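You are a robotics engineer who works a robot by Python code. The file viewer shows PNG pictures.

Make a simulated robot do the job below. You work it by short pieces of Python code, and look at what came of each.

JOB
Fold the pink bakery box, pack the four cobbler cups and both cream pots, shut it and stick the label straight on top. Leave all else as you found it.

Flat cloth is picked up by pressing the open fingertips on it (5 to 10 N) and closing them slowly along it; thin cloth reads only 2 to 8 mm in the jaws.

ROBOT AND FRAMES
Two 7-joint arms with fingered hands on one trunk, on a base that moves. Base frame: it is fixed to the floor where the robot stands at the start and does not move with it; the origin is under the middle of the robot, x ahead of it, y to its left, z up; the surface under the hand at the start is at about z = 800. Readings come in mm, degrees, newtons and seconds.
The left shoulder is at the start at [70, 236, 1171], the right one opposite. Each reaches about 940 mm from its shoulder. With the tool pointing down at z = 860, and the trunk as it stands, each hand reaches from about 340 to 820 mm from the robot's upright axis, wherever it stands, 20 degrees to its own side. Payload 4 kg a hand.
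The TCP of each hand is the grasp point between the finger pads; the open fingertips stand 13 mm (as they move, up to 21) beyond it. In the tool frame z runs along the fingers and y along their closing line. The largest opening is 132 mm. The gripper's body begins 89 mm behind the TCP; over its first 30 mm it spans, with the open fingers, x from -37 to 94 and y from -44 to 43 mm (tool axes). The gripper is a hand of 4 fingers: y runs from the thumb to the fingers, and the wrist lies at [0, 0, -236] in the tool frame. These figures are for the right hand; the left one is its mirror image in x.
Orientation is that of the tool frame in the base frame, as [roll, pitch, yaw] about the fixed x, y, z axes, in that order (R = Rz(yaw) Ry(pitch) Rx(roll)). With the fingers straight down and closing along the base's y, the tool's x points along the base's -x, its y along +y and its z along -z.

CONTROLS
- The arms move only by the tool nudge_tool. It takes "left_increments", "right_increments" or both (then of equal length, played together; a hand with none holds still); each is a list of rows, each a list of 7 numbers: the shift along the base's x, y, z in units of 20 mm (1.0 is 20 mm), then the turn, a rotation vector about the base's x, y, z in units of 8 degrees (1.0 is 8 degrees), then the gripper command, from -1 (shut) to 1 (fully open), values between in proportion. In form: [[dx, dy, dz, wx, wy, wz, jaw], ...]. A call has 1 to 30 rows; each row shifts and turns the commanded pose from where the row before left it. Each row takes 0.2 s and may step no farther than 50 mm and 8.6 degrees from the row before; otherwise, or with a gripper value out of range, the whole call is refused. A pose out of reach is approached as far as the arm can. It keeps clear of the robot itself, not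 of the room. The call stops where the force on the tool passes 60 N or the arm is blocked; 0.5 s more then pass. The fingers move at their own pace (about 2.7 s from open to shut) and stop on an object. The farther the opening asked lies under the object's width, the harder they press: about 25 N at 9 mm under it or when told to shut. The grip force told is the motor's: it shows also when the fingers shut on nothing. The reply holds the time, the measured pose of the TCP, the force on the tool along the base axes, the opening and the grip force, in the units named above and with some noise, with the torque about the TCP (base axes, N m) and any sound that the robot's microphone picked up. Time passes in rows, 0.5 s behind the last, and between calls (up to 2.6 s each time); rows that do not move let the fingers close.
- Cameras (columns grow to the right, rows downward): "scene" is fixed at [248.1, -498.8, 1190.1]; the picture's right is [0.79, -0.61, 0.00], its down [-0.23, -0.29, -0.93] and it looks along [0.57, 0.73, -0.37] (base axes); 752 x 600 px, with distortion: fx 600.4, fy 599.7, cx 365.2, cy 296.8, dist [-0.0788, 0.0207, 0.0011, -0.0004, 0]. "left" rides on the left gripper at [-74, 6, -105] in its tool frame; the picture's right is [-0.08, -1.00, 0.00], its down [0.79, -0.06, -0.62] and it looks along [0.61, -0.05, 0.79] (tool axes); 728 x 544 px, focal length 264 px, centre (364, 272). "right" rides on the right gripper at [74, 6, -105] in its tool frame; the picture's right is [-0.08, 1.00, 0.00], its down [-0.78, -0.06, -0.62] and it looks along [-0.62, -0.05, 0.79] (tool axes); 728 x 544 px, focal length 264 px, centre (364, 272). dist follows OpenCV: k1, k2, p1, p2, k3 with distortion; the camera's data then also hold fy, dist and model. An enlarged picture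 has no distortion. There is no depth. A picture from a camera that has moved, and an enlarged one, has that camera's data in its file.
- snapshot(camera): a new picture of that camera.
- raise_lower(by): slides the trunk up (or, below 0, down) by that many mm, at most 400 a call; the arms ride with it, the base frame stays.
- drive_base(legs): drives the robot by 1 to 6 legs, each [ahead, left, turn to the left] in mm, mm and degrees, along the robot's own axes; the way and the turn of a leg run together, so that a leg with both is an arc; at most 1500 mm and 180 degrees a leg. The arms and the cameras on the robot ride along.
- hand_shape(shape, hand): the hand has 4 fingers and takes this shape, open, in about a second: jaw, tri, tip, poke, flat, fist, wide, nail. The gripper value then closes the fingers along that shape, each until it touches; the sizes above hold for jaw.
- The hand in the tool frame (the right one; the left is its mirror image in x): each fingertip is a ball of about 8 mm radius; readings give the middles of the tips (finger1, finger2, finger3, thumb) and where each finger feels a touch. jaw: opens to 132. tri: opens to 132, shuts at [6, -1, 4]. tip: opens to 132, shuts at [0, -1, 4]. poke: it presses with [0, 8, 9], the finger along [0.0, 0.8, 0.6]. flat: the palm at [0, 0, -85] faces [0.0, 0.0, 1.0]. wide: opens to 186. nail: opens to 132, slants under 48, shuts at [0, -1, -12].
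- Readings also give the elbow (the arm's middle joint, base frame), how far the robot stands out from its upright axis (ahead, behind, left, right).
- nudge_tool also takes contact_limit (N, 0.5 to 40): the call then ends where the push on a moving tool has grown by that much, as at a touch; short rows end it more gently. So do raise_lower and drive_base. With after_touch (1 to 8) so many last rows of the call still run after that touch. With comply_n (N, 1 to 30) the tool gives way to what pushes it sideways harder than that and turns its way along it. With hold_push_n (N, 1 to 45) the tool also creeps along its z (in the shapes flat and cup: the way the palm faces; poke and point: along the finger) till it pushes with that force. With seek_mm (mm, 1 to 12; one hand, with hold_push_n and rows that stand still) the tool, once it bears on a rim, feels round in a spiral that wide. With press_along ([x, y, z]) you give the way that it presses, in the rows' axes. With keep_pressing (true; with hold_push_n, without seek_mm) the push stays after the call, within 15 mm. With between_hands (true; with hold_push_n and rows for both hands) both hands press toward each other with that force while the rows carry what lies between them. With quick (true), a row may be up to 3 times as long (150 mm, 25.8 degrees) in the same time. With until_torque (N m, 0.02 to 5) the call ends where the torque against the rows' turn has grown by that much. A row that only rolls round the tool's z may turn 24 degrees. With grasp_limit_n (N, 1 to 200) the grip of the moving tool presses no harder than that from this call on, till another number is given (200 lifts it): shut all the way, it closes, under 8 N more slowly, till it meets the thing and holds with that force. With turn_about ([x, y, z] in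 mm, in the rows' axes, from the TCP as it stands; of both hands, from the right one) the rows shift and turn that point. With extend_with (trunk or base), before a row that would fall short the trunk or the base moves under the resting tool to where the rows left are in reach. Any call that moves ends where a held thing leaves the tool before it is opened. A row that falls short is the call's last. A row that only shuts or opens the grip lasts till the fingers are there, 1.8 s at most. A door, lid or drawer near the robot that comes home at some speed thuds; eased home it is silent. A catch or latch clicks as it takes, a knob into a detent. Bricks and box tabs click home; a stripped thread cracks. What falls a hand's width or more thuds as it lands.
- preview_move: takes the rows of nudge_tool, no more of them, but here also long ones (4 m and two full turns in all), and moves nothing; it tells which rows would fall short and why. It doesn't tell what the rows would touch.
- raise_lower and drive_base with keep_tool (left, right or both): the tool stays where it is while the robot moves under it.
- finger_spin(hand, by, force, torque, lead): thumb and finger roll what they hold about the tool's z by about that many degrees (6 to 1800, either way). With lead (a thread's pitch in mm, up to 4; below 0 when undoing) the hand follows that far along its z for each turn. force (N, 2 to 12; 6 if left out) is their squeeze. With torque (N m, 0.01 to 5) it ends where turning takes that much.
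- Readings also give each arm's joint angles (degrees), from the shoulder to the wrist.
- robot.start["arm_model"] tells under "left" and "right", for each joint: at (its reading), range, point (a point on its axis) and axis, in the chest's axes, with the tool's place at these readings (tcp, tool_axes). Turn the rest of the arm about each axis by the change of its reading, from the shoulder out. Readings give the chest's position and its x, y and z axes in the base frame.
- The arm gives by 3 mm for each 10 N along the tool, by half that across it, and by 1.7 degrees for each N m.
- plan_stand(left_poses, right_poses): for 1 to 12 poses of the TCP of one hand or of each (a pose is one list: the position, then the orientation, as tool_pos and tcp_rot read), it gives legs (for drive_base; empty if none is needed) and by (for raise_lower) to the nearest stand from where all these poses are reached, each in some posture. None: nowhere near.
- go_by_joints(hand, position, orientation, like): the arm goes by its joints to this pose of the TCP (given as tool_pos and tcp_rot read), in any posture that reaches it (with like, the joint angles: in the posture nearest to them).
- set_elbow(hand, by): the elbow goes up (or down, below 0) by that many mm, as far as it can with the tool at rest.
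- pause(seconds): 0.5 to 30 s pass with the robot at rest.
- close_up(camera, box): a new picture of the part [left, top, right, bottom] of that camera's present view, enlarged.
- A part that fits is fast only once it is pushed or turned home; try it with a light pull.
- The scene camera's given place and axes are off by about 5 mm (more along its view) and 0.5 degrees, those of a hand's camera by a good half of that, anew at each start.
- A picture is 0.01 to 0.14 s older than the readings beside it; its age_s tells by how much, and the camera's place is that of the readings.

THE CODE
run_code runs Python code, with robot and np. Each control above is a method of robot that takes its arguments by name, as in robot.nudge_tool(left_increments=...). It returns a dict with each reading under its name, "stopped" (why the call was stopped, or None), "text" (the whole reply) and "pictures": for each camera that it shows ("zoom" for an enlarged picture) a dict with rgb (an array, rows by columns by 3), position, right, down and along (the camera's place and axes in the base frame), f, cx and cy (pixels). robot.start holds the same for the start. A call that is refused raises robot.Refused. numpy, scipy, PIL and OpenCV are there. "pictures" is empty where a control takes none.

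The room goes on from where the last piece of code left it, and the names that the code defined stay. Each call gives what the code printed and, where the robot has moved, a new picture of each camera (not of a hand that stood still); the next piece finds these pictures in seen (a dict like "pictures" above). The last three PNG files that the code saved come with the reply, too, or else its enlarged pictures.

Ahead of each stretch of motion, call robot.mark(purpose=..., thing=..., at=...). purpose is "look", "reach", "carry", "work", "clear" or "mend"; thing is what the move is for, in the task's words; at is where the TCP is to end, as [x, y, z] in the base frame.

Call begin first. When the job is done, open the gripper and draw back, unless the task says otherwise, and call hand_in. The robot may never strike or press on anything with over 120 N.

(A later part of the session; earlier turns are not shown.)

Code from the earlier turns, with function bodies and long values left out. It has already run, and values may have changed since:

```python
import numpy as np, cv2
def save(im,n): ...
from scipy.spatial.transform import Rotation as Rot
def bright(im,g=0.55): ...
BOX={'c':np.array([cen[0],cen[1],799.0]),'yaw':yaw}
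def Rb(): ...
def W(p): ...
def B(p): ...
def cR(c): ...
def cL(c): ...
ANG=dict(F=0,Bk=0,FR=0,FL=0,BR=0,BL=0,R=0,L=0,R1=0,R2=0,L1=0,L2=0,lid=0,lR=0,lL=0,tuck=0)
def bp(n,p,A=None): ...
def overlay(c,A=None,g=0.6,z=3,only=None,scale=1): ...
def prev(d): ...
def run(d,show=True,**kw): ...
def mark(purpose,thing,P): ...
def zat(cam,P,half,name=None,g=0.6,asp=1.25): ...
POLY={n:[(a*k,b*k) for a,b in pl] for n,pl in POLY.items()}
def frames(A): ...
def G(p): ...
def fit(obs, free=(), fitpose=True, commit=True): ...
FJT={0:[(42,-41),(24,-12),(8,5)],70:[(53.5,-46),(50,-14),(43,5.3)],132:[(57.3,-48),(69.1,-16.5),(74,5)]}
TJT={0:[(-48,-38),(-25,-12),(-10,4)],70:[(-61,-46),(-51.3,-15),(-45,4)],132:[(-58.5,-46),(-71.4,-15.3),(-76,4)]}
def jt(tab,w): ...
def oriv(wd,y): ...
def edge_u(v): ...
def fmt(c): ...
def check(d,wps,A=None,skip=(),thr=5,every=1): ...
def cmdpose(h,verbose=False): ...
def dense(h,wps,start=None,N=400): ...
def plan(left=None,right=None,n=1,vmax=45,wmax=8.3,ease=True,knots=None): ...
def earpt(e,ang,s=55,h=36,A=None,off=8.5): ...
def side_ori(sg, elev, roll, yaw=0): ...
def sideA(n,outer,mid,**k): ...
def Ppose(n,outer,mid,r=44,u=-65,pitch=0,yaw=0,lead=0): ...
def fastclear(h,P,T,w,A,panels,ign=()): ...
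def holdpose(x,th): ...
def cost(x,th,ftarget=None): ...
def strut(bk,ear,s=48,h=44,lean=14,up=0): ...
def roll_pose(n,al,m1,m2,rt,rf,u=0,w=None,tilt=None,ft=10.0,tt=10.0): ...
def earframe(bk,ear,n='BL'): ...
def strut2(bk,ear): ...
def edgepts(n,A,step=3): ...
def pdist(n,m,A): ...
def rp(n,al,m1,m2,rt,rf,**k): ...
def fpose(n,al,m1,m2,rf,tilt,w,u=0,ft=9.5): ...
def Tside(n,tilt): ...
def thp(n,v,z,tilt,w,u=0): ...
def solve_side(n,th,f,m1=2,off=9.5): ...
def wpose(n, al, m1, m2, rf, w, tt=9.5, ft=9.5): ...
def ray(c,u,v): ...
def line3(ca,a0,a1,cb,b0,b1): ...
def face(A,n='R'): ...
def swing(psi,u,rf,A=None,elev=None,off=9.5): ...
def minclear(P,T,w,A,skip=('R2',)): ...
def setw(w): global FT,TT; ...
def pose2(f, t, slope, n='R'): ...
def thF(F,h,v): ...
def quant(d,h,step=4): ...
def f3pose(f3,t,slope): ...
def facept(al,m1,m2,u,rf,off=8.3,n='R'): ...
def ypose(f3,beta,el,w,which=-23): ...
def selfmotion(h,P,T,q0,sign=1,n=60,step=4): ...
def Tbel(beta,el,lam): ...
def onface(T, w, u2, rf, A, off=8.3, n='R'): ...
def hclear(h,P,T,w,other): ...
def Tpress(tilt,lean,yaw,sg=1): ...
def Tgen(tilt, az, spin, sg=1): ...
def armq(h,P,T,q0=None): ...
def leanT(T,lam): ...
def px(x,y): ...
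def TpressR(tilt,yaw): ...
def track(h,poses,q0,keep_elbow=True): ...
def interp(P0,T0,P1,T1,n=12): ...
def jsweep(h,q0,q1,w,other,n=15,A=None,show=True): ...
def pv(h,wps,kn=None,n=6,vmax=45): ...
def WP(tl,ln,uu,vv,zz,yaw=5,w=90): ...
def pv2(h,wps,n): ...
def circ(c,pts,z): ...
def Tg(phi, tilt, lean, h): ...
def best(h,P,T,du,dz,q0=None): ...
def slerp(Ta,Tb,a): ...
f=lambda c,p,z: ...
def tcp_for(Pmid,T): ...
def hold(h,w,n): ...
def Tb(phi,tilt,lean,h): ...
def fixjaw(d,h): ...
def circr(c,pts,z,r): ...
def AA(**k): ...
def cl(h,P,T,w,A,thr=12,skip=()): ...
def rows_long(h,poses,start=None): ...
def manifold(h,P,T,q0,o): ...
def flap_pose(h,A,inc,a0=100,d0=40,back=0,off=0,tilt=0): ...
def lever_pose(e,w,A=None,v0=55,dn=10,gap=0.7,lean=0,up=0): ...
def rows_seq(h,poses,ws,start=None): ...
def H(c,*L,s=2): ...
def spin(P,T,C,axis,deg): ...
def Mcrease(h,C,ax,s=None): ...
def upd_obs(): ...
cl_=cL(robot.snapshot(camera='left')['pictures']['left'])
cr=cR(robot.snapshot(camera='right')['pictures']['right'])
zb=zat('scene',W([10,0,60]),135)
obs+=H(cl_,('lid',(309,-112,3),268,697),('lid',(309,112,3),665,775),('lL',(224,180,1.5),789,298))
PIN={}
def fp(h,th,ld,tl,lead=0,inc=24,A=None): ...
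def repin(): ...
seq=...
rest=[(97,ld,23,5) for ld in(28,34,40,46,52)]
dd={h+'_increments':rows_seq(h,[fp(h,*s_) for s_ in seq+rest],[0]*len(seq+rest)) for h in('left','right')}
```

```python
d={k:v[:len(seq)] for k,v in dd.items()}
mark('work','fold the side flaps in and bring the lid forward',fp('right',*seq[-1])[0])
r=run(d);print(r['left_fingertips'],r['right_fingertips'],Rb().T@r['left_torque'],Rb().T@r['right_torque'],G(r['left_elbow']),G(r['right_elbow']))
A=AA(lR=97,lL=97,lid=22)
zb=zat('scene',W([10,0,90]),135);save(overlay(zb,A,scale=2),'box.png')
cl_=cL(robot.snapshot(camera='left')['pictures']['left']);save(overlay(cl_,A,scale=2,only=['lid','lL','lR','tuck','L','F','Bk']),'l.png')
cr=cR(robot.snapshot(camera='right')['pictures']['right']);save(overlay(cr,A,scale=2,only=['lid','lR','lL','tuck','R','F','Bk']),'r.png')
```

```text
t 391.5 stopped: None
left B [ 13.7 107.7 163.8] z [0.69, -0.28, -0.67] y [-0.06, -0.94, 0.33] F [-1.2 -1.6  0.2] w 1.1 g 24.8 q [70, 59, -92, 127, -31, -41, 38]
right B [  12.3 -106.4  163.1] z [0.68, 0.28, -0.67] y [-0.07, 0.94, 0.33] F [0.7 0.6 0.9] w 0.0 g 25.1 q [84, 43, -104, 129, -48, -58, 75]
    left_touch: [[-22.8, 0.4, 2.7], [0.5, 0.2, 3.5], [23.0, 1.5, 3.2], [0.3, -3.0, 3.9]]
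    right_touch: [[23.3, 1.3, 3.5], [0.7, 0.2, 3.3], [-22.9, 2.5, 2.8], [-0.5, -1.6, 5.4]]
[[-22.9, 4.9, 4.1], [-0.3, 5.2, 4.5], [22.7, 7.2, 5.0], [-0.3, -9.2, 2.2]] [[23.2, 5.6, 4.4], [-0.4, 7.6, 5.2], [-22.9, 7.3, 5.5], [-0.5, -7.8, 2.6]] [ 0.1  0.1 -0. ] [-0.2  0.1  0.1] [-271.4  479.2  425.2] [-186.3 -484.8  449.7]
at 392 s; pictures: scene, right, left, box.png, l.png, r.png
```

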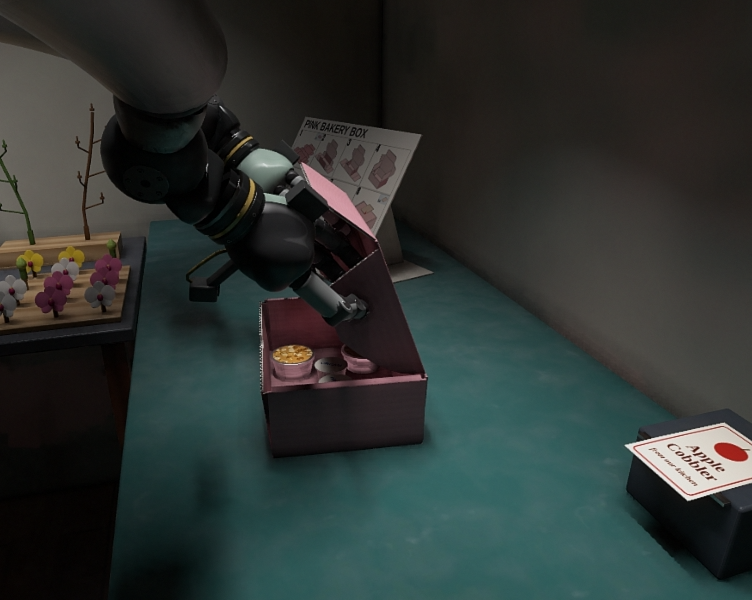

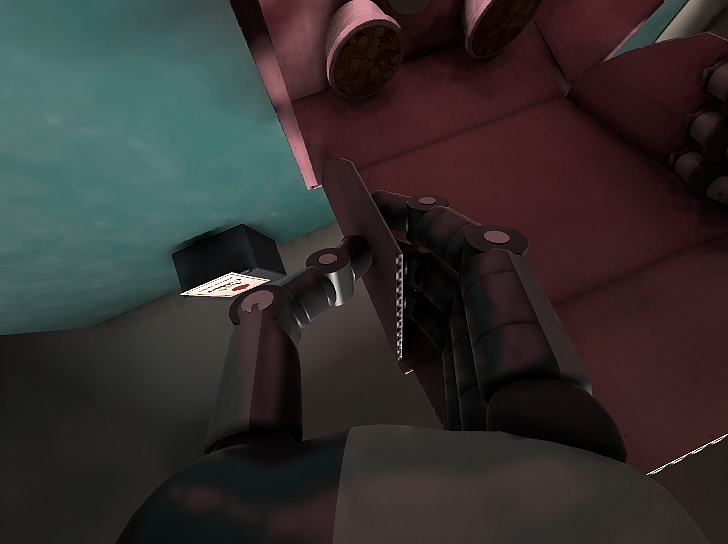

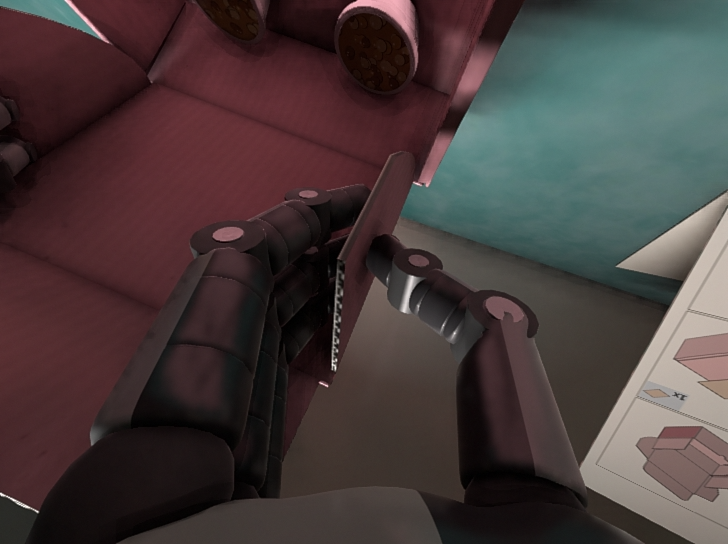

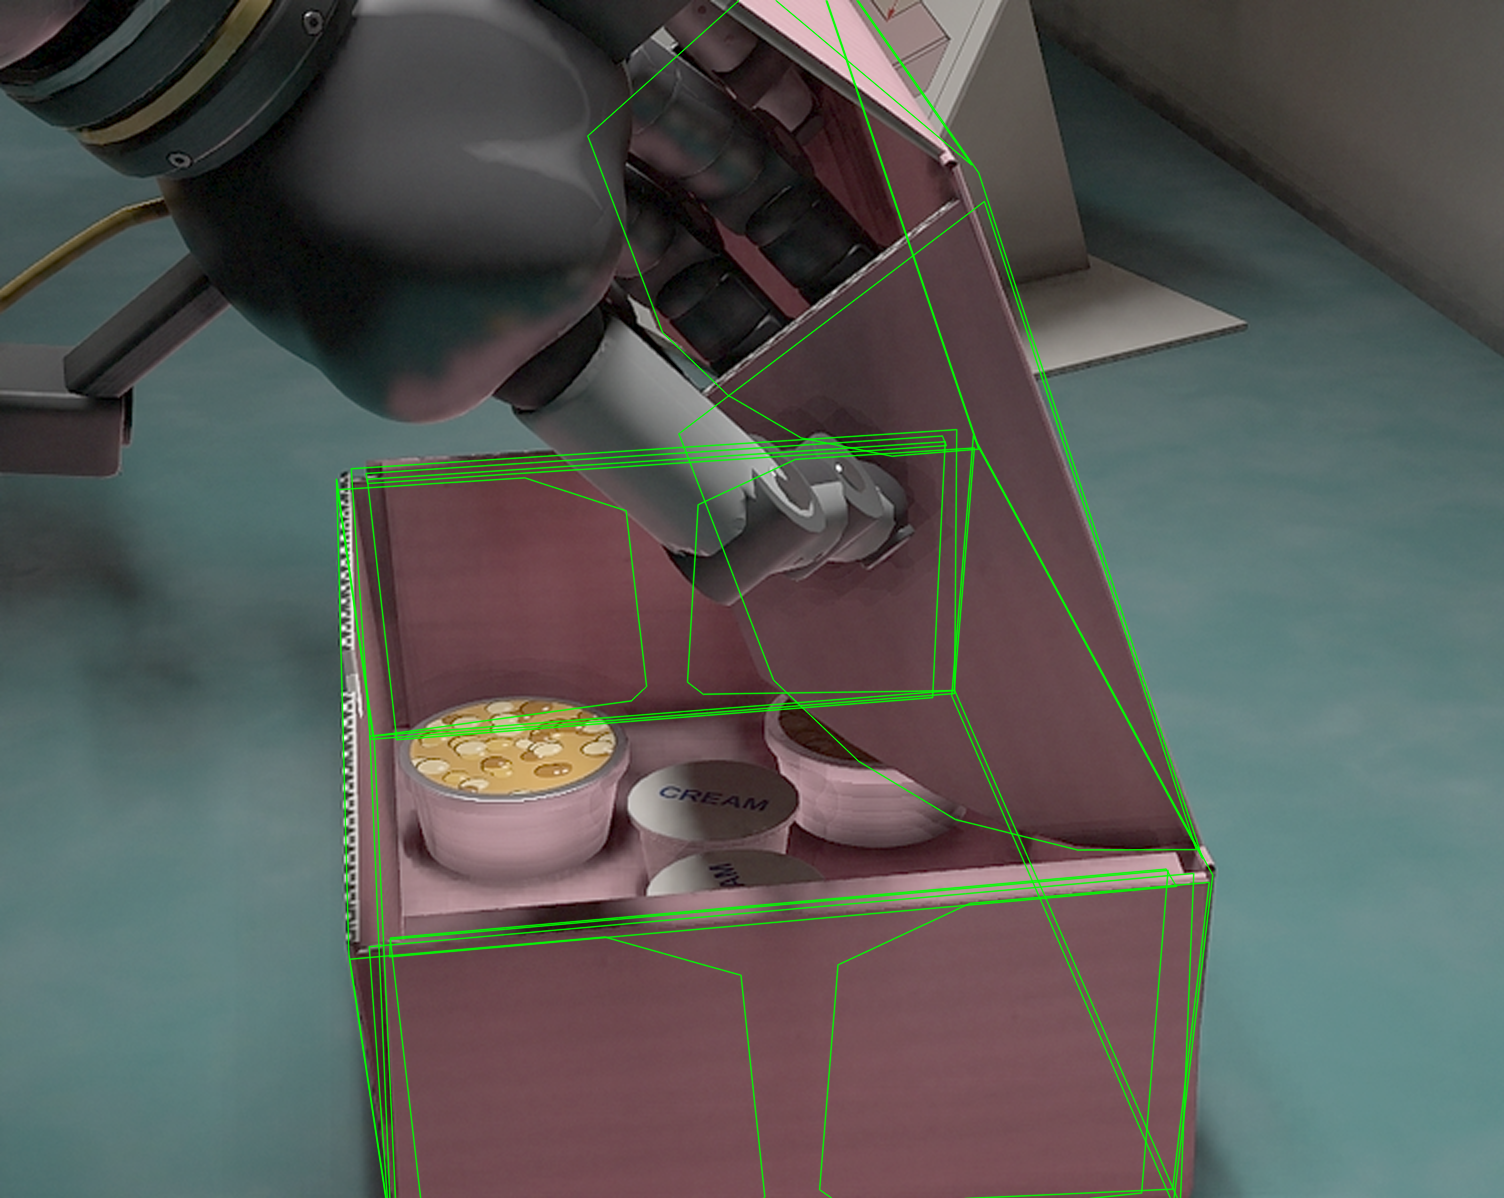

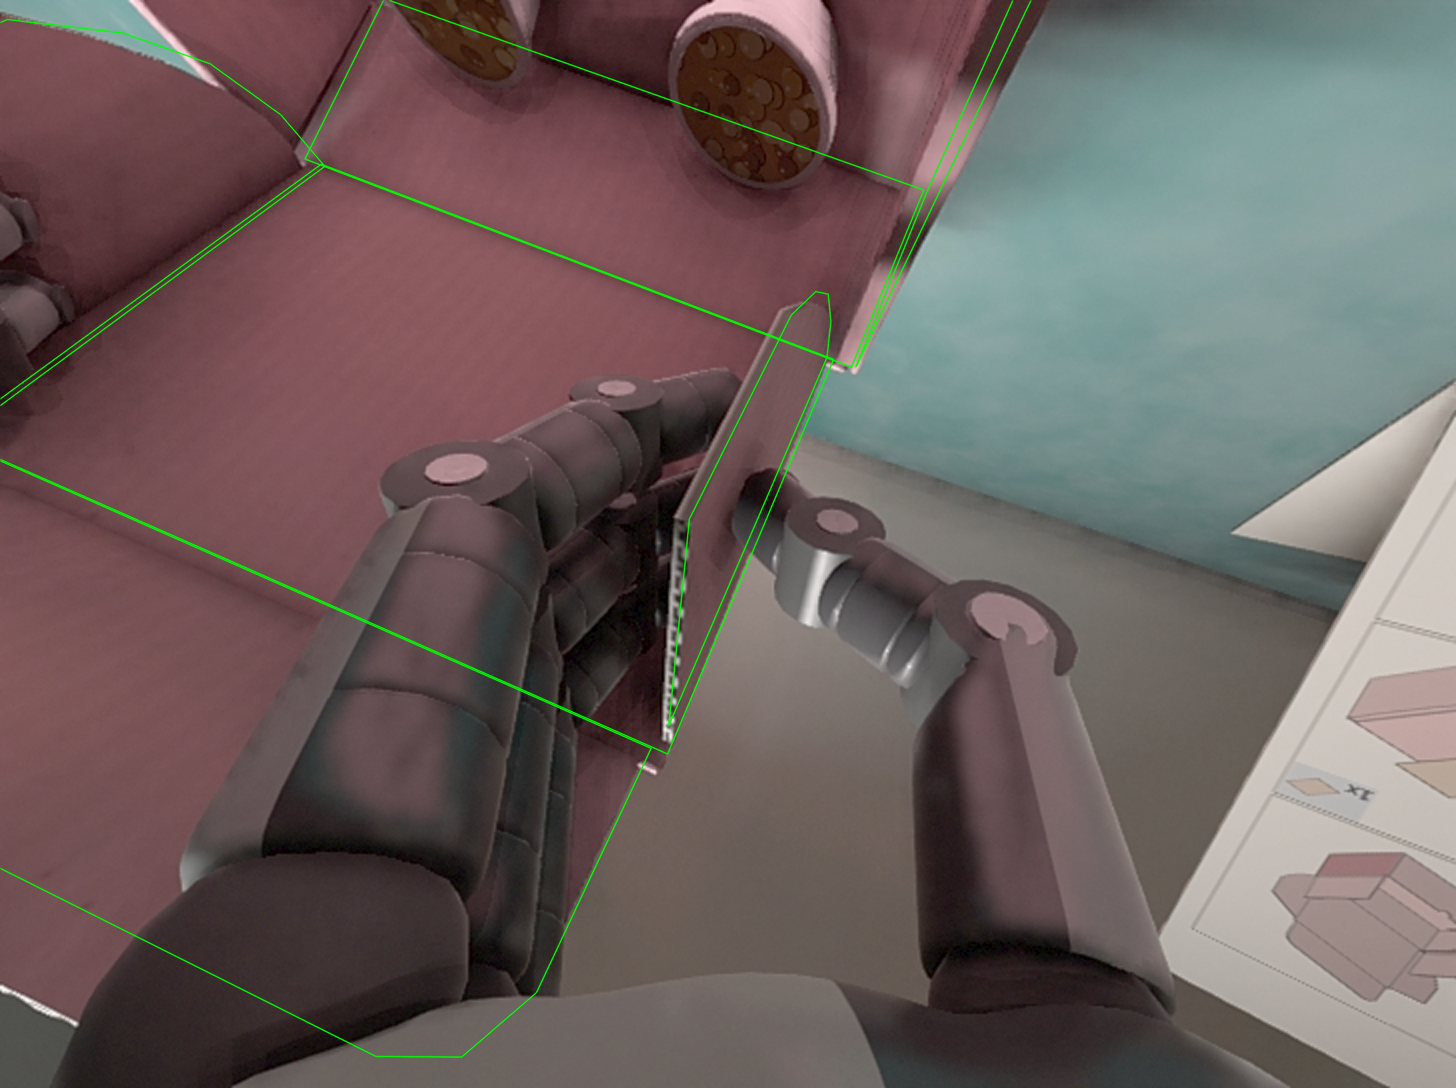

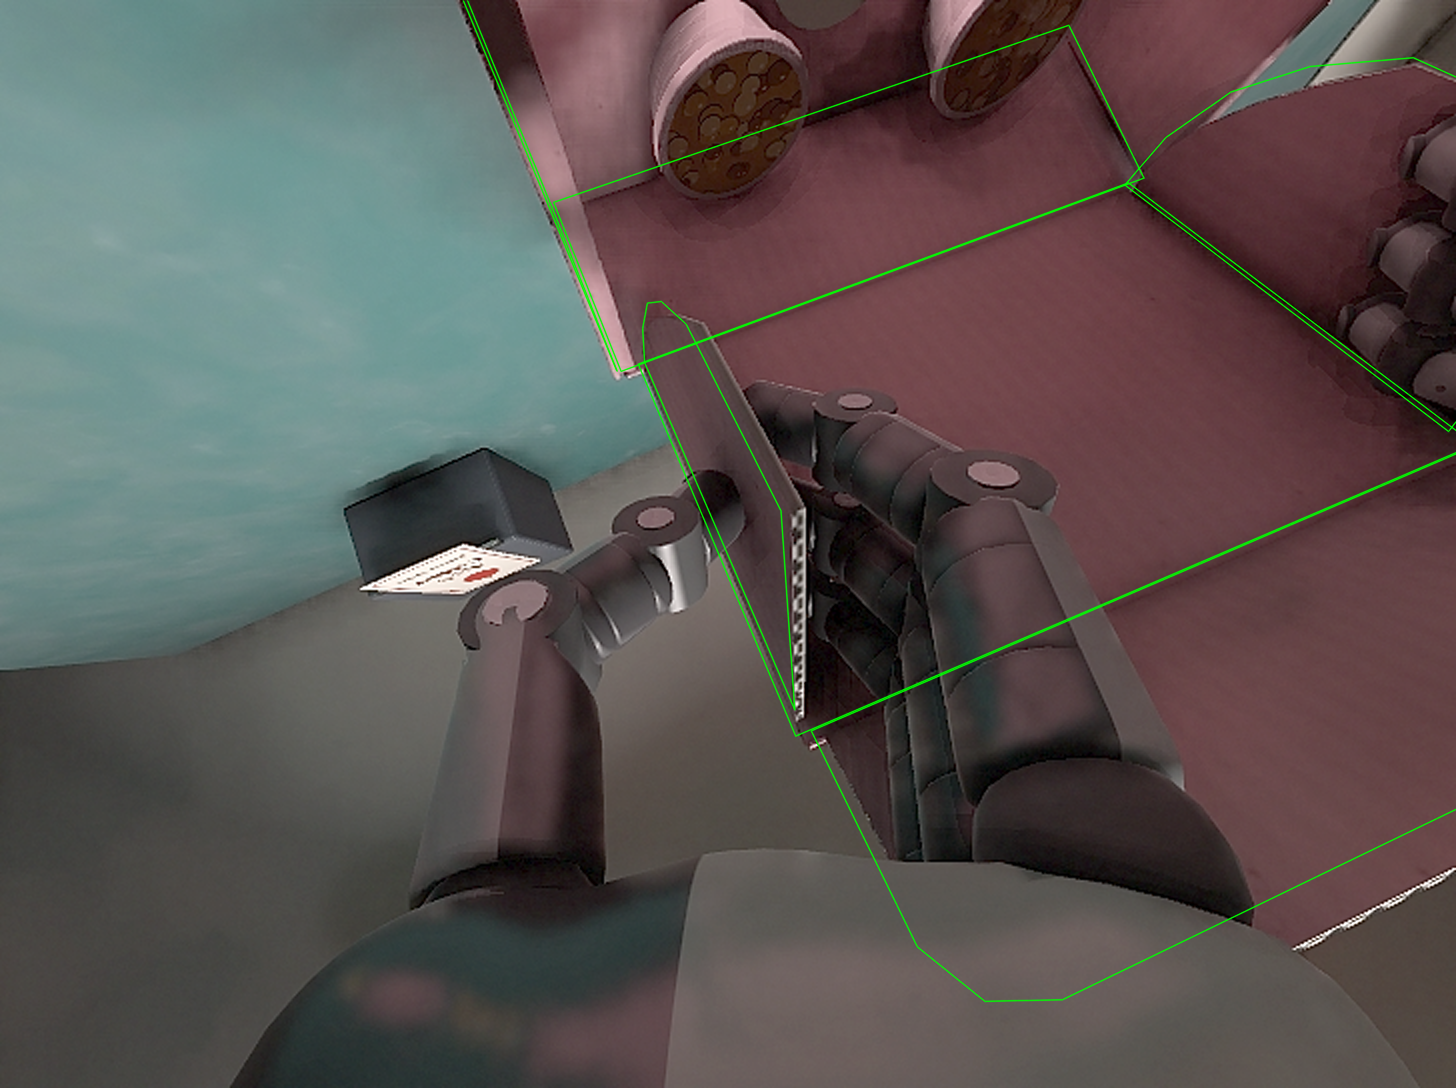

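```python
rest=[(97,ld,22.5,5) for ld in(26,32,38,44,50,54)]
d={h+'_increments':rows_seq(h,[fp(h,*s_) for s_ in rest],[0]*len(rest)) for h in('left','right')}
prev(d)
A=AA(lR=97,lL=97,lid=54)
for h,n in(('right','lR'),('left','lL')): print(cl(h,*fp(h,*rest[-1]),2,A,thr=20,skip=(n,)))
mark('work','lower the lid with its side flaps inside the walls',fp('right',*rest[-1])[0])
r=run(d);print(r['left_fingertips'],r['right_fingertips'],Rb().T@r['left_torque'],Rb().T@r['right_torque'],G(r['left_elbow']),G(r['right_elbow']))
zb=zat('scene',W([0,0,90]),150);save(overlay(zb,A,scale=2),'box.png')
cl_=cL(robot.snapshot(camera='left')['pictures']['left']);save(bright(cl_['rgb'],0.55),'l.png')
cr=cR(robot.snapshot(camera='right')['pictures']['right']);save(bright(cr['rgb'],0.55),'r.png')
```

```text
6 rows: every row is in reach
left fingertips at the last pose, as now bent (base frame): [[636.0, 139.0, 892.0], [644.0, 138.0, 914.0], [650.0, 139.0, 936.0], [651.0, 151.0, 911.0]]
right fingertips at the last pose, as now bent (base frame): [[547.0, -32.0, 891.0], [550.0, -37.0, 913.0], [554.0, -44.0, 935.0], [545.0, -51.0, 910.0]]
{'lid': (10.0, 'f3tip'), 'tuck': (16.9, 'f3prox'), 'R': (18.5, 'thdist'), 'R1': (16.5, 'f1tip'), 'R2': (16.3, 'f1tip')}
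{'lid': (8.0, 'f3tip'), 'tuck': (15.4, 'f3prox'), 'L': (19.7, 'thdist'), 'L1': (16.8, 'f1tip'), 'L2': (16.7, 'f1tip')}
t 396.5 stopped: None
left B [-19.4 106.7 113.1] z [0.93, -0.3, -0.21] y [-0.25, -0.94, 0.25] F [-0.  -1.3  0.5] w 1.3 g 25.3 q [39, 55, -104, 118, 55, -23, -34]
right B [ -20.5 -105.7  113.7] z [0.93, 0.29, -0.21] y [-0.24, 0.94, 0.24] F [-0.9  2.4  0.4] w 0.0 g 24.9 q [18, 38, -86, 118, 68, -28, -60]
    left_touch: [[-23.1, 0.6, 2.0], [-0.1, 1.7, 2.9], [22.8, 1.7, 2.9], [0.2, -2.2, 4.3]]
    right_touch: [[23.7, 0.5, 3.5], [0.2, 1.8, 2.4], [-23.0, 3.1, 3.2], [0.3, -2.1, 4.8]]
[[-22.9, 4.9, 4.1], [0.2, 5.9, 4.1], [23.1, 6.0, 4.2], [-0.3, -9.2, 2.2]] [[23.2, 5.6, 4.4], [0.3, 6.0, 5.3], [-22.9, 6.1, 4.7], [-0.5, -7.8, 2.6]] [0.2 0.1 0. ] [-0.2  0.1  0. ] [-331.   464.9  309.4] [-368.3 -465.7  210.5]
at 396 s; pictures: scene, right, left, box.png, l.png, r.png
```

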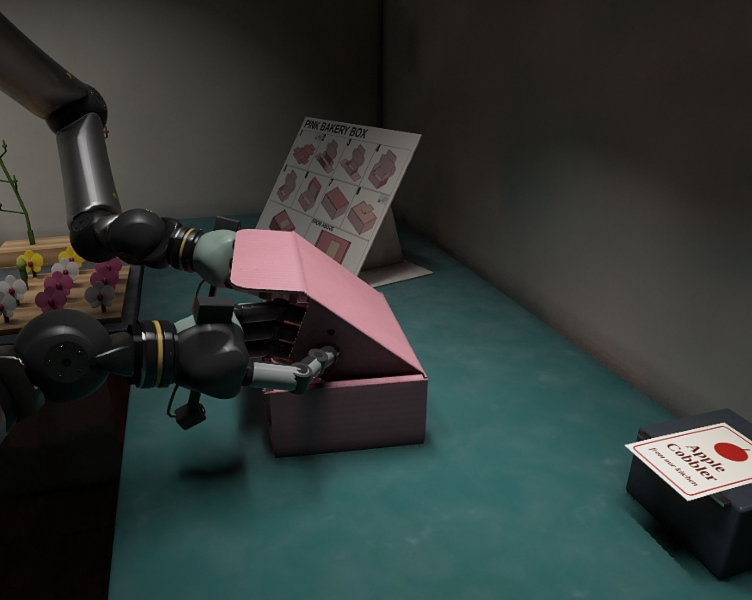

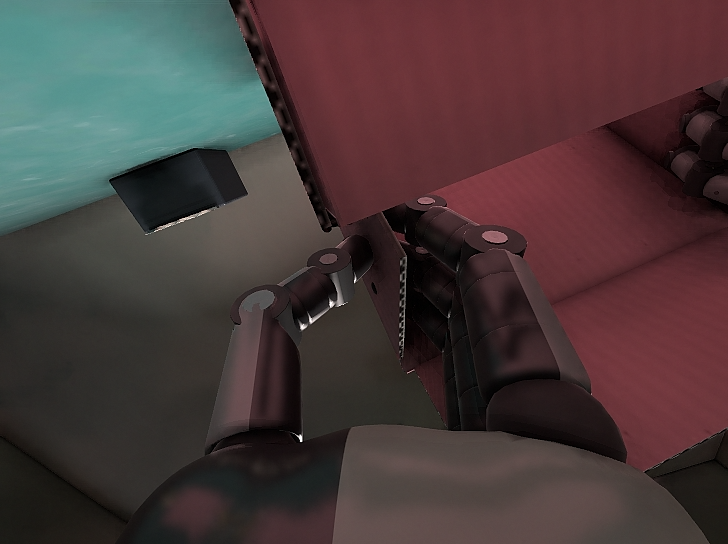

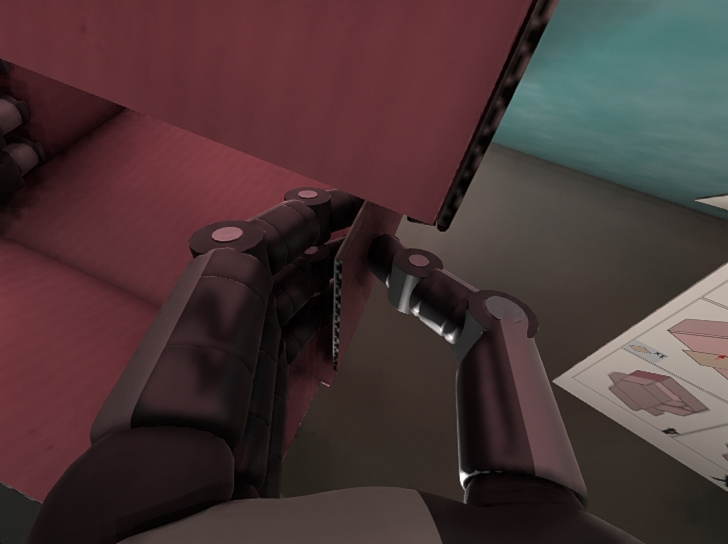

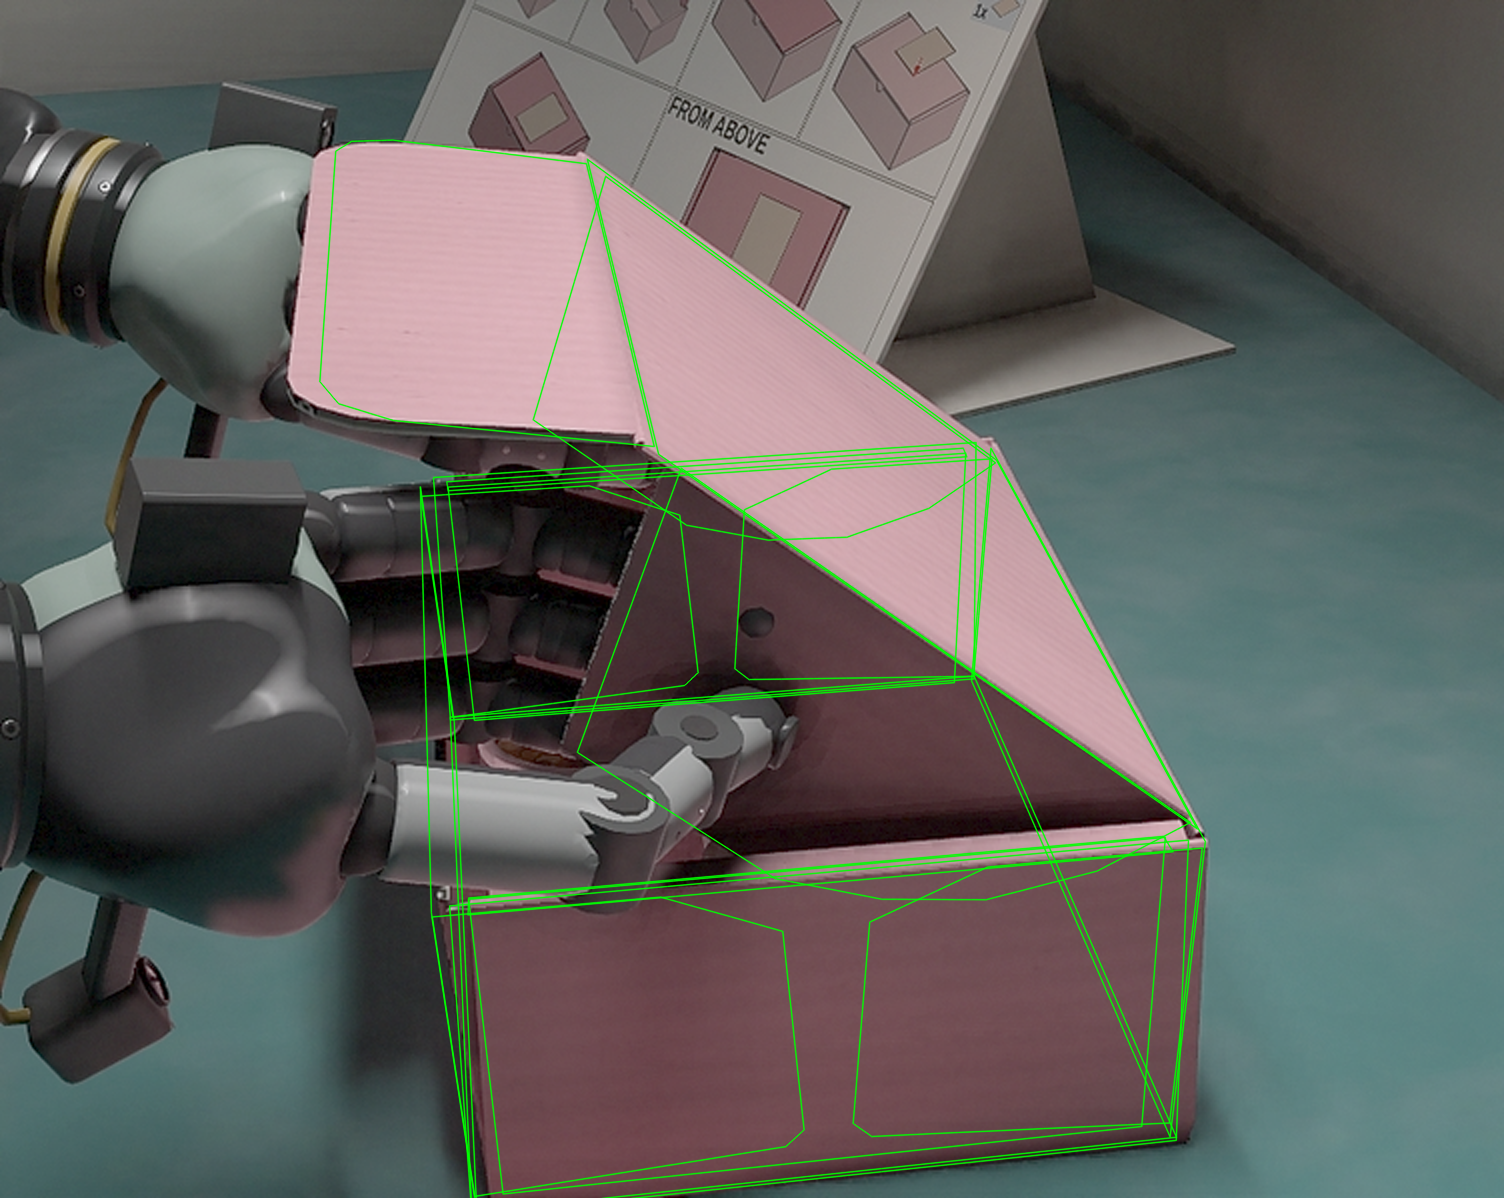

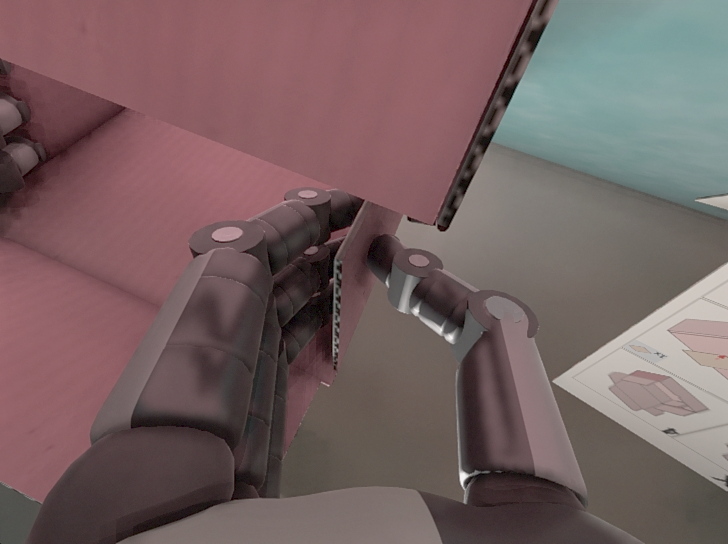

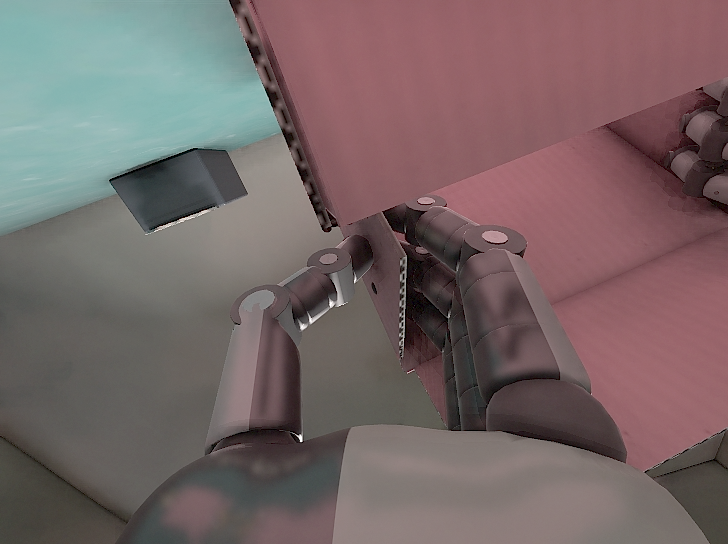

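```python
POLY['tuck']=[(310.4,-108),(365,-108),(376.5,-101.5),(381,-89.5),(381,89.5),(376.5,101.5),(365,108),(310.4,108)]
POLY['lR']=[(158,-112.5),(170,-131),(185,-152),(202,-167),(224,-180),(279,-180),(304,-112.5)];POLY['lL']=[(a,-b) for a,b in POLY['lR']]
obs=H(zb,('R',(80,-201,0),1197,843),('R',(80,-124,0),1189,1140),('R',(-80,-201,0),461,906),('F',(-156.6,-120,1.5),441,895),('Bk',(156,-120,0),1207,835),('Bk',(157,113.5,0),995,440),
 ('lid',(309.5,-112,0),642,436),('lid',(309.5,112,0),582,154),('tuck',(381,-89.5,0),289,375),('tuck',(381,89.5,0),314,155),('lR',(279,-180,1.5),560,745))
ANG.update(lid=54,lR=97,lL=97,tuck=30)
fit(obs,free=('Bk','lid','tuck'));upd_obs()
print('hinge',bp('lid',(157,0,1.5)),'crease',bp('lid',(309.5,0,1.5)),'front top inner',bp('F',(-156.7,0,3)),'tuck tip',bp('tuck',(381,0,0)))
repin()
for th in(90,94,98,102):
    for ld in np.arange(55,80,0.5):
        p=bp('tuck',(381,0,0),AA(lid=ld,tuck=th))
        if p[2]<78.5: print(th,ld,p);break
```

```text
centre(table frame) [  4.5 -10.2] yaw -27.8 {'Bk': 90.1, 'lid': 50.5, 'tuck': 32.3} res [1.5 2.2 1.2 1.7 1.2 3.3 1.5 1.  1.1 1.  1. ]
hinge [80.2  0.  79.4] crease [-37.5   0.  176.3] front top inner [-84.    0.   78.6] tuck tip [-108.5    0.   186.8]
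left [254.1 148.5   5.8] inc 24.8 tilt 20.5 rowlead -4.4
right [ 253.6 -148.4   -2.1] inc 25.4 tilt 20.4 rowlead 4.4
90 65.5 [-90.3   0.   77.8]
94 65.0 [-85.8   0.   77.2]
98 64.0 [-81.1   0.   78.3]
102 63.5 [-76.4   0.   78.2]
at 396 s; pictures: scene
```

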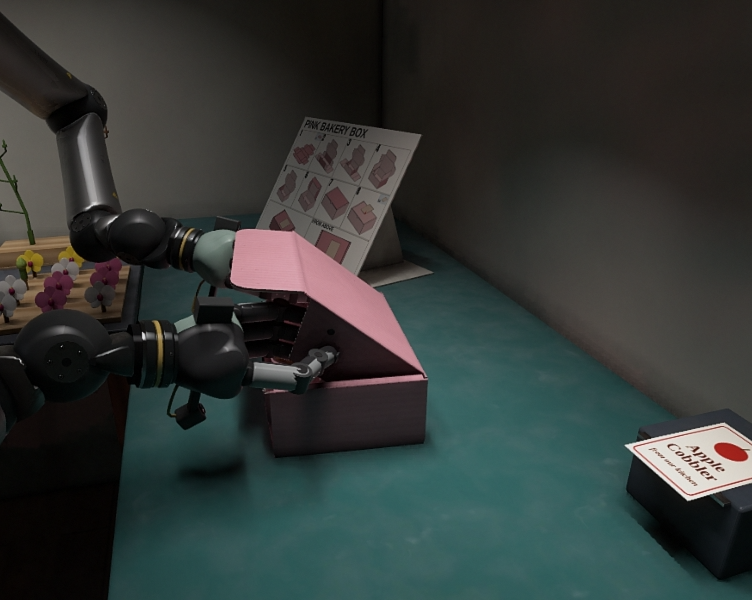

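```python
BOX['c']=W([0,-2,0]);upd_obs()
VP=5
def push_pose(al,th,e,w=48,s=53,lean=0,gap=0,v0=None,A=None):
    A=dict(A or ANG);A.update(lid=180-A['Bk']-al,tuck=th);v0=VP if v0 is None else v0
    F=W(bp('tuck',(309.5+s,v0,-8.0-gap),A));T=Tb(180,-(90-e),lean,'left')
    return F-T@np.r_[-23 if lean>2 else 0,jt(FJT,w)[2]],T,A
ph=[(39.5,32,54),(39,45,54),(38.5,60,54),(38,75,54),(37,90,54),(35,102,54),(31,103,50),(27,103,46),(23,102,42),(21.5,101,41)]
for lean in(0,12):
    print('lean',lean)
    for al,th,e in ph:
        P,T,A=push_pose(al,th,e,lean=lean);M=frames(A)['lid'];tt=(B(P+T@np.r_[0,jt(TJT,48)[2]])-M[:3,3])@M[:3,:3]
        print(al,th,e,B(P).round(),'thumb',(tt-[157,0,0]).round(1),'tip',bp('tuck',(381,0,0),A).round(),cl('left',P,T,48,A,thr=8))
pL,TL=cmdpose('left')
for lean in(0,6,12,18):
    P0,T0,_=push_pose(*ph[0],lean=lean,gap=25)
    ps=[(pL+Rb()@[-60,8,6],TL),(pL+Rb()@[-105,10,50],slerp(TL,T0,0.4)),(W([-115,70,235]),slerp(TL,T0,0.85)),(P0,T0)]+[push_pose(*x,lean=lean)[:2] for x in ph]
    print(lean,robot.preview_move(left_increments=rows_long('left',ps,(pL,TL)))['text'].split('\n')[0][:200])
```

```text
lean 0
39.5 32 54 [-66.   5. 216.] thumb [187.4   5.  -42.6] tip [-108.    0.  187.] {'tuck': (-0.3, 'f1tip')}
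39 45 54 [-70.   5. 202.] thumb [181.1   5.  -31.7] tip [-110.    0.  169.] {'tuck': (-0.3, 'f1tip')}
38.5 60 54 [-70.   5. 187.] thumb [171.2   5.  -21. ] tip [-107.    0.  150.] {'tuck': (-0.3, 'f1tip')}
38 75 54 [-66.   5. 172.] thumb [158.8   5.  -13.2] tip [-99.   0. 131.] {'lid': (6.3, 'thtip'), 'tuck': (-0.3, 'f1tip')}
37 90 54 [-59.   5. 157.] thumb [144.4   5.   -8.5] tip [-87.   0. 115.] {'lid': (0.2, 'thtip'), 'tuck': (-0.3, 'f1tip')}
35 102 54 [-52.   5. 145.] thumb [130.9   5.   -6.9] tip [-75.   0. 101.] {'lid': (-1.4, 'thtip'), 'tuck': (-0.3, 'f1tip')}
31 103 50 [-56.   5. 135.] thumb [130.    5.   -6.9] tip [-75.   0.  90.] {'lid': (-1.4, 'thtip'), 'tuck': (-0.3, 'f1tip')}
27 103 46 [-59.   5. 125.] thumb [130.    5.   -6.9] tip [-75.   0.  79.] {'lid': (-1.4, 'thtip'), 'tuck': (-0.3, 'f1tip')}
23 102 42 [-63.   5. 116.] thumb [130.9   5.   -6.9] tip [-76.   0.  69.] {'F': (2.2, 'f1tip'), 'lid': (-1.4, 'thtip'), 'tuck': (-0.3, 'f1tip')}
21.5 101 41 [-64.   5. 112.] thumb [131.3   5.   -6.7] tip [-77.   0.  65.] {'F': (-1.8, 'f1tip'), 'lid': (-1.6, 'thtip'), 'tuck': (-0.3, 'f1tip')}
lean 12
39.5 32 54 [-69. -16. 220.] thumb [192.  -17.2 -43.8] tip [-108.    0.  187.] {'tuck': (-0.3, 'f1tip')}
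39 45 54 [-72. -16. 206.] thumb [185.7 -17.2 -32.9] tip [-110.    0.  169.] {'tuck': (-0.3, 'f1tip')}
38.5 60 54 [-72. -16. 191.] thumb [175.8 -17.2 -22.3] tip [-107.    0.  150.] {'tuck': (-0.3, 'f1tip')}
38 75 54 [-69. -16. 176.] thumb [163.4 -17.2 -14.5] tip [-99.   0. 131.] {'tuck': (-0.3, 'f1tip')}
37 90 54 [-62. -16. 161.] thumb [148.9 -17.2  -9.9] tip [-87.   0. 115.] {'lid': (1.6, 'thtip'), 'tuck': (-0.3, 'f1tip')}
35 102 54 [-55. -16. 148.] thumb [135.4 -17.2  -8.4] tip [-75.   0. 101.] {'lid': (0.1, 'thtip'), 'tuck': (-0.3, 'f1tip')}
31 103 50 [-59. -16. 138.] thumb [134.5 -17.2  -8.5] tip [-75.   0.  90.] {'lid': (0.2, 'thtip'), 'tuck': (-0.3, 'f1tip')}
27 103 46 [-62. -16. 129.] thumb [134.5 -17.2  -8.5] tip [-75.   0.  79.] {'lid': (0.2, 'thtip'), 'tuck': (-0.3, 'f1tip')}
23 102 42 [-66. -16. 119.] thumb [135.4 -17.2  -8.4] tip [-76.   0.  69.] {'F': (2.2, 'f1tip'), 'lid': (0.1, 'thtip'), 'tuck': (-0.3, 'f1tip')}
21.5 101 41 [-68. -16. 115.] thumb [135.8 -17.2  -8.3] tip [-77.   0.  65.] {'F': (-1.8, 'f1tip'), 'lid': (-0.0, 'thtip'), 'tuck': (-0.3, 'f1tip')}
0 left hand would fall short: row 2, 3, 4, 5, 6, 7, 8 (row 2: joint 4 at its end (1 is at the shoulder); short by 5.0 mm and 3.0 degrees; another posture of the arm reaches the last pose; with extend_wi
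6 left hand would fall short: row 3, 4, 5, 6, 7 (row 3: joint 4 at its end (1 is at the shoulder); short by 87.0 mm and 45.0 degrees; another posture of the arm reaches the last pose; with extend_with t
12 left hand would fall short: row 3, 4, 5, 6, 7 (row 3: joint 4 at its end (1 is at the shoulder); short by 82.0 mm and 41.0 degrees; another posture of the arm reaches the last pose; with extend_with t
18 left hand would fall short: row 3, 4, 5 (row 3: joint 4 at its end (1 is at the shoulder); short by 73.0 mm and 36.0 degrees; another posture of the arm reaches the last pose; with extend_with the rob
at 396 s; pictures: scene
```

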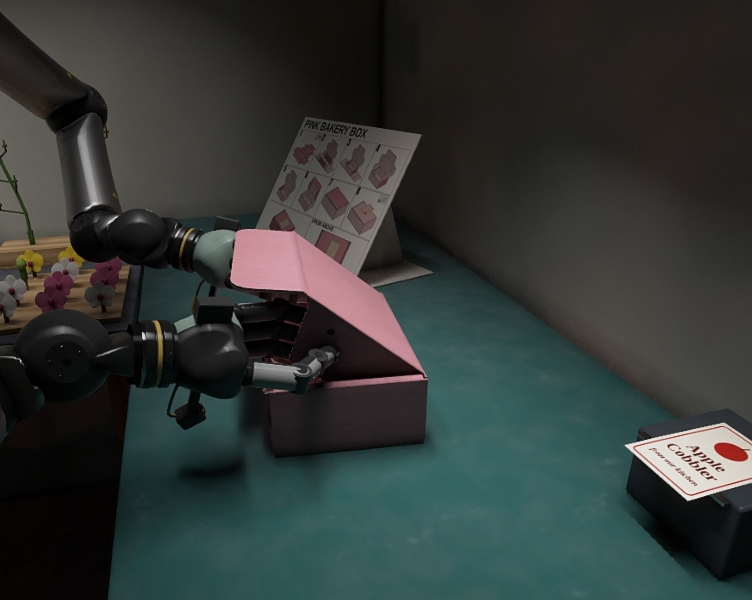

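```python
VP=15
def push_pose(al,th,e,w=48,s=53,lean=0,gap=0,v0=None,A=None):
    A=dict(A or ANG);A.update(lid=180-A['Bk']-al,tuck=th);v0=VP if v0 is None else v0
    F=W(bp('tuck',(309.5+s,v0,-8.0-gap),A));T=Tb(180,-(90-e),lean,'right')
    return F-T@np.r_[23 if lean>2 else 0,jt(FJT,w)[2]],T,A
ph=[(39.5,32,56),(39,45,56),(38.5,60,55),(38,75,54),(37,90,54),(35,102,53),(31,103,49),(27,103,45),(23.5,102,41.5)]
pR,TR=cmdpose('right');pL,TL=cmdpose('left')
for lean in(0,8):
  for mid in(0,1):
    P0,T0,_=push_pose(*ph[0],lean=lean,gap=25)
    if mid==0: ps=[(pR+Rb()@[-60,-8,6],TR),(pR+Rb()@[-105,-10,50],slerp(TR,T0,0.4)),(W([-115,-70,235]),slerp(TR,T0,0.85))]
    else: ps=[(pR+Rb()@[-50,-8,6],TR),(W([-85,-175,150]),slerp(TR,T0,0.35)),(W([-70,-150,235]),slerp(TR,T0,0.85))]
    ps+=[(P0,T0)]+[push_pose(*x,lean=lean)[:2] for x in ph]
    print(lean,mid,robot.preview_move(right_increments=rows_long('right',ps,(pR,TR)))['text'].split('\n')[0][:200])
def back_pose(phi,lean,w,vmid=20,z=64,gap=0.5):
    T=Tb(phi,0,lean,'left');th=T@np.r_[0,jt(TJT,w)[2]];f1=T@np.r_[-23,jt(FJT,w)[2]]
    m=(th+f1)/2;return W([80.2+1.5+8.3+gap,vmid,z])-m,T,Rb().T@(th-f1)
for phi in(276,279,282):
    P,T,df=back_pose(phi,6,110);print(phi,B(P),df,cl('left',P,T,110,ANG,thr=25),armq('left',P,T,[80,10,-110,60,-60,-10,70])[1])
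    print([hclear('right',*push_pose(*x)[:2],48,('left',P,T,110)) for x in ph[::2]])
```

```text
0 0 right hand would fall short: row 2, 3, 4, 5, 6, 7, 8, 9, 10, 11, 12, 13 (row 2: the arm would meet the robot's body; short by 9.0 mm and 6.0 degrees; another posture of the arm reaches the last pose; 
0 1 right hand would fall short: row 3, 4, 5, 6, 7 (row 3: joint 4 at its end (1 is at the shoulder); short by 84.0 mm and 48.0 degrees; another posture of the arm reaches the last pose; with extend_with 
8 0 right hand would fall short: row 2, 3, 4, 5, 6, 7, 8, 9, 10, 11, 12, 13 (row 2: joint 4, 5 at its end (1 is at the shoulder); short by 7.0 mm and 4.0 degrees; another posture of the arm reaches the la
8 1 right hand would fall short: row 3, 4, 5 (row 3: joint 4 at its end (1 is at the shoulder); short by 80.0 mm and 44.0 degrees; another posture of the arm reaches the last pose; with extend_with the ro
276 [101.5  20.2  69.7] [  9.3 129.7   3.5] {'Bk': (-6.3, 'f1dist'), 'lid': (-6.1, 'f1dist'), 'lL': (20.1, 'thdist'), 'L2': (24.4, 'thdist')} q [  86    4 -107   56  -70    2   55] err 0 0 margin 14 elbow G [-118.  190.  459.] wrist G [ 73.  -3. 383.]
[(np.float64(48.3), 'thtip', 'cam'), (np.float64(32.9), 'thtip', 'cam'), (np.float64(15.4), 'thtip', 'cam'), (np.float64(16.6), 'thdist', 'cam'), (np.float64(30.7), 'thmid', 'cam')]
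279 [101.5  20.7  69.7] [  2.5 130.    3.5] {'Bk': (-3.2, 'f1dist'), 'lid': (-3.1, 'f1dist'), 'lL': (18.5, 'thdist'), 'L1': (23.9, 'thdist'), 'L2': (22.8, 'thdist')} q [  86    3 -108   56  -70    2   58] err 0 0 margin 14 elbow G [-118.  189.  459.] wrist G [ 73.  -5. 383.]
[(np.float64(49.6), 'thtip', 'cam'), (np.float64(34.5), 'thtip', 'cam'), (np.float64(17.5), 'thtip', 'cam'), (np.float64(18.7), 'thdist', 'cam'), (np.float64(32.4), 'thmid', 'cam')]
282 [101.4  21.3  69.7] [ -4.4 129.9   3.5] {'Bk': (-4.1, 'thdist'), 'lid': (-3.6, 'thdist'), 'lL': (17.5, 'thdist'), 'L1': (22.8, 'thdist'), 'L2': (21.7, 'thdist')} q [  86    3 -108   56  -70    2   61] err 0 0 margin 14 elbow G [-118.  187.  460.] wrist G [ 73.  -6. 383.]
[(np.float64(51.2), 'thtip', 'cam'), (np.float64(36.6), 'thtip', 'cam'), (np.float64(20.2), 'thtip', 'cam'), (np.float64(21.2), 'thdist', 'cam'), (np.float64(34.6), 'thmid', 'cam')]
at 396 s; pictures: scene
```

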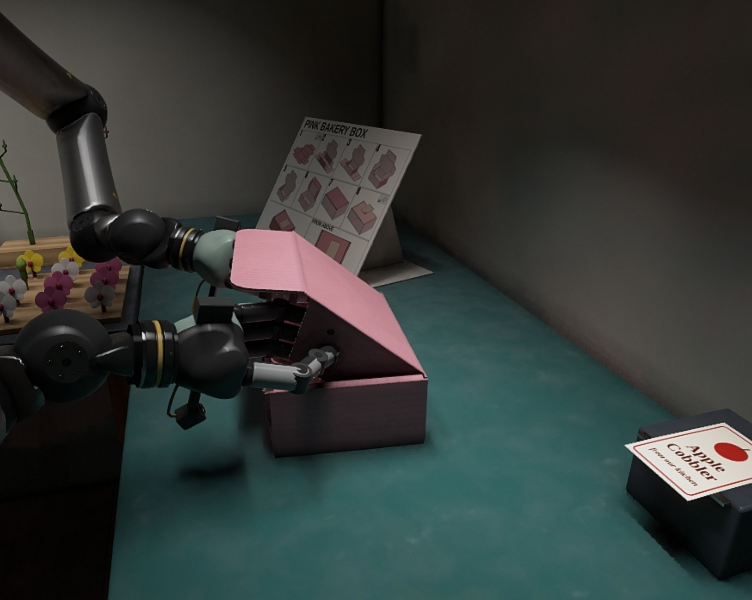

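```python
def Tgen(h,e,out,roll):
    # wrist direction: elevation e toward robot, tilted outward by out; roll 0 = fingers toward box centre, 90 = fingers toward robot/down
    sg=-1 if h=='right' else 1
    wd=np.array([-np.cos(np.radians(e))*np.cos(np.radians(out)),sg*np.sin(np.radians(out)),np.sin(np.radians(e))*np.cos(np.radians(out))])
    y0=np.array([0,-sg,0.]);y0-=wd*(y0@wd);y0/=np.linalg.norm(y0);y1=np.array([-np.sin(np.radians(e)),0,-np.cos(np.radians(e))])
    return oriv(wd,y0*np.cos(np.radians(roll))+y1*np.sin(np.radians(roll)))
print(np.degrees(Rot.from_matrix(Tgen('right',13,17,0)@TR.T).magnitude()),np.degrees(Rot.from_matrix(Tgen('right',56,0,90)@push_pose(*ph[0])[1].T).magnitude()))
import itertools
res=[]
for e0,lean in((64,0),(64,8),(70,0)):
  ph2=[(39.5,32,e0),(39,45,e0-4),(38.5,60,e0-8)]+ph[3:]
  for u3,out3,e3,r3 in itertools.product((-30,10),(25,38),(55,),(15,45)):
    P0,T0,_=push_pose(*ph2[0],lean=lean,gap=22)
    ps=[(pR+Rb()@[-48,-8,5],TR),(W([-62,-190,128]),Tgen('right',20,26,5)),(W([u3,-195,190]),Tgen('right',e3,out3,r3)),(W([-35,-130,250]),Tgen('right',e0+6,18,75)),(P0,T0)]+[push_pose(*x,lean=lean)[:2] for x in ph2]
    t=robot.preview_move(right_increments=rows_long('right',ps,(pR,TR)))['text'].split('\n')[0]
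    print(e0,lean,u3,out3,e3,r3,t[:150])
```

```text
11.020445592335099 1.1064150766960063e-14
64 0 -30 25 55 15 right hand would fall short: row 14 (row 14: joint 2 at its end (1 is at the shoulder); short by 9.0 mm and 4.0 degrees; another posture of the arm re
64 0 -30 25 55 45 right hand would fall short: row 14 (row 14: joint 2 at its end (1 is at the shoulder); short by 9.0 mm and 4.0 degrees; another posture of the arm re
64 0 -30 38 55 15 right hand would fall short: row 14 (row 14: joint 2 at its end (1 is at the shoulder); short by 8.0 mm and 3.0 degrees; another posture of the arm re
64 0 -30 38 55 45 right hand would fall short: row 14 (row 14: joint 2 at its end (1 is at the shoulder); short by 8.0 mm and 3.0 degrees; another posture of the arm re
64 0 10 25 55 15 right hand would fall short: row 14 (row 14: joint 2 at its end (1 is at the shoulder); short by 7.0 mm and 3.0 degrees; another posture of the arm re
64 0 10 25 55 45 right hand would fall short: row 14 (row 14: joint 2 at its end (1 is at the shoulder); short by 8.0 mm and 3.0 degrees; another posture of the arm re
64 0 10 38 55 15 right hand would fall short: row 14 (row 14: joint 2 at its end (1 is at the shoulder); short by 9.0 mm and 4.0 degrees; another posture of the arm re
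64 0 10 38 55 45 right hand would fall short: row 14 (row 14: joint 2 at its end (1 is at the shoulder); short by 9.0 mm and 4.0 degrees; another posture of the arm re
64 8 -30 25 55 15 every row is in reach
64 8 -30 25 55 45 every row is in reach
64 8 -30 38 55 15 every row is in reach
64 8 -30 38 55 45 every row is in reach
64 8 10 25 55 15 every row is in reach
64 8 10 25 55 45 every row is in reach
64 8 10 38 55 15 every row is in reach
64 8 10 38 55 45 every row is in reach
70 0 -30 25 55 15 right hand would fall short: row 14 (row 14: joint 2 at its end (1 is at the shoulder); short by 7.0 mm and 3.0 degrees; another posture of the arm re
70 0 -30 25 55 45 right hand would fall short: row 14 (row 14: joint 2 at its end (1 is at the shoulder); short by 8.0 mm and 3.0 degrees; another posture of the arm re
70 0 -30 38 55 15 right hand would fall short: row 14 (row 14: joint 2 at its end (1 is at the shoulder); short by 8.0 mm and 3.0 degrees; another posture of the arm re
70 0 -30 38 55 45 right hand would fall short: row 14 (row 14: joint 2 at its end (1 is at the shoulder); short by 9.0 mm and 4.0 degrees; another posture of the arm re
70 0 10 25 55 15 right hand would fall short: row 14 (row 14: joint 2 at its end (1 is at the shoulder); short by 7.0 mm and 3.0 degrees; another posture of the arm re
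70 0 10 25 55 45 right hand would fall short: row 14 (row 14: joint 2 at its end (1 is at the shoulder); short by 8.0 mm and 3.0 degrees; another posture of the arm re
70 0 10 38 55 15 right hand would fall short: row 14 (row 14: joint 2 at its end (1 is at the shoulder); short by 7.0 mm and 3.0 degrees; another posture of the arm re
70 0 10 38 55 45 right hand would fall short: row 14 (row 14: joint 2 at its end (1 is at the shoulder); short by 7.0 mm and 3.0 degrees; another posture of the arm re
at 396 s; pictures: scene
```

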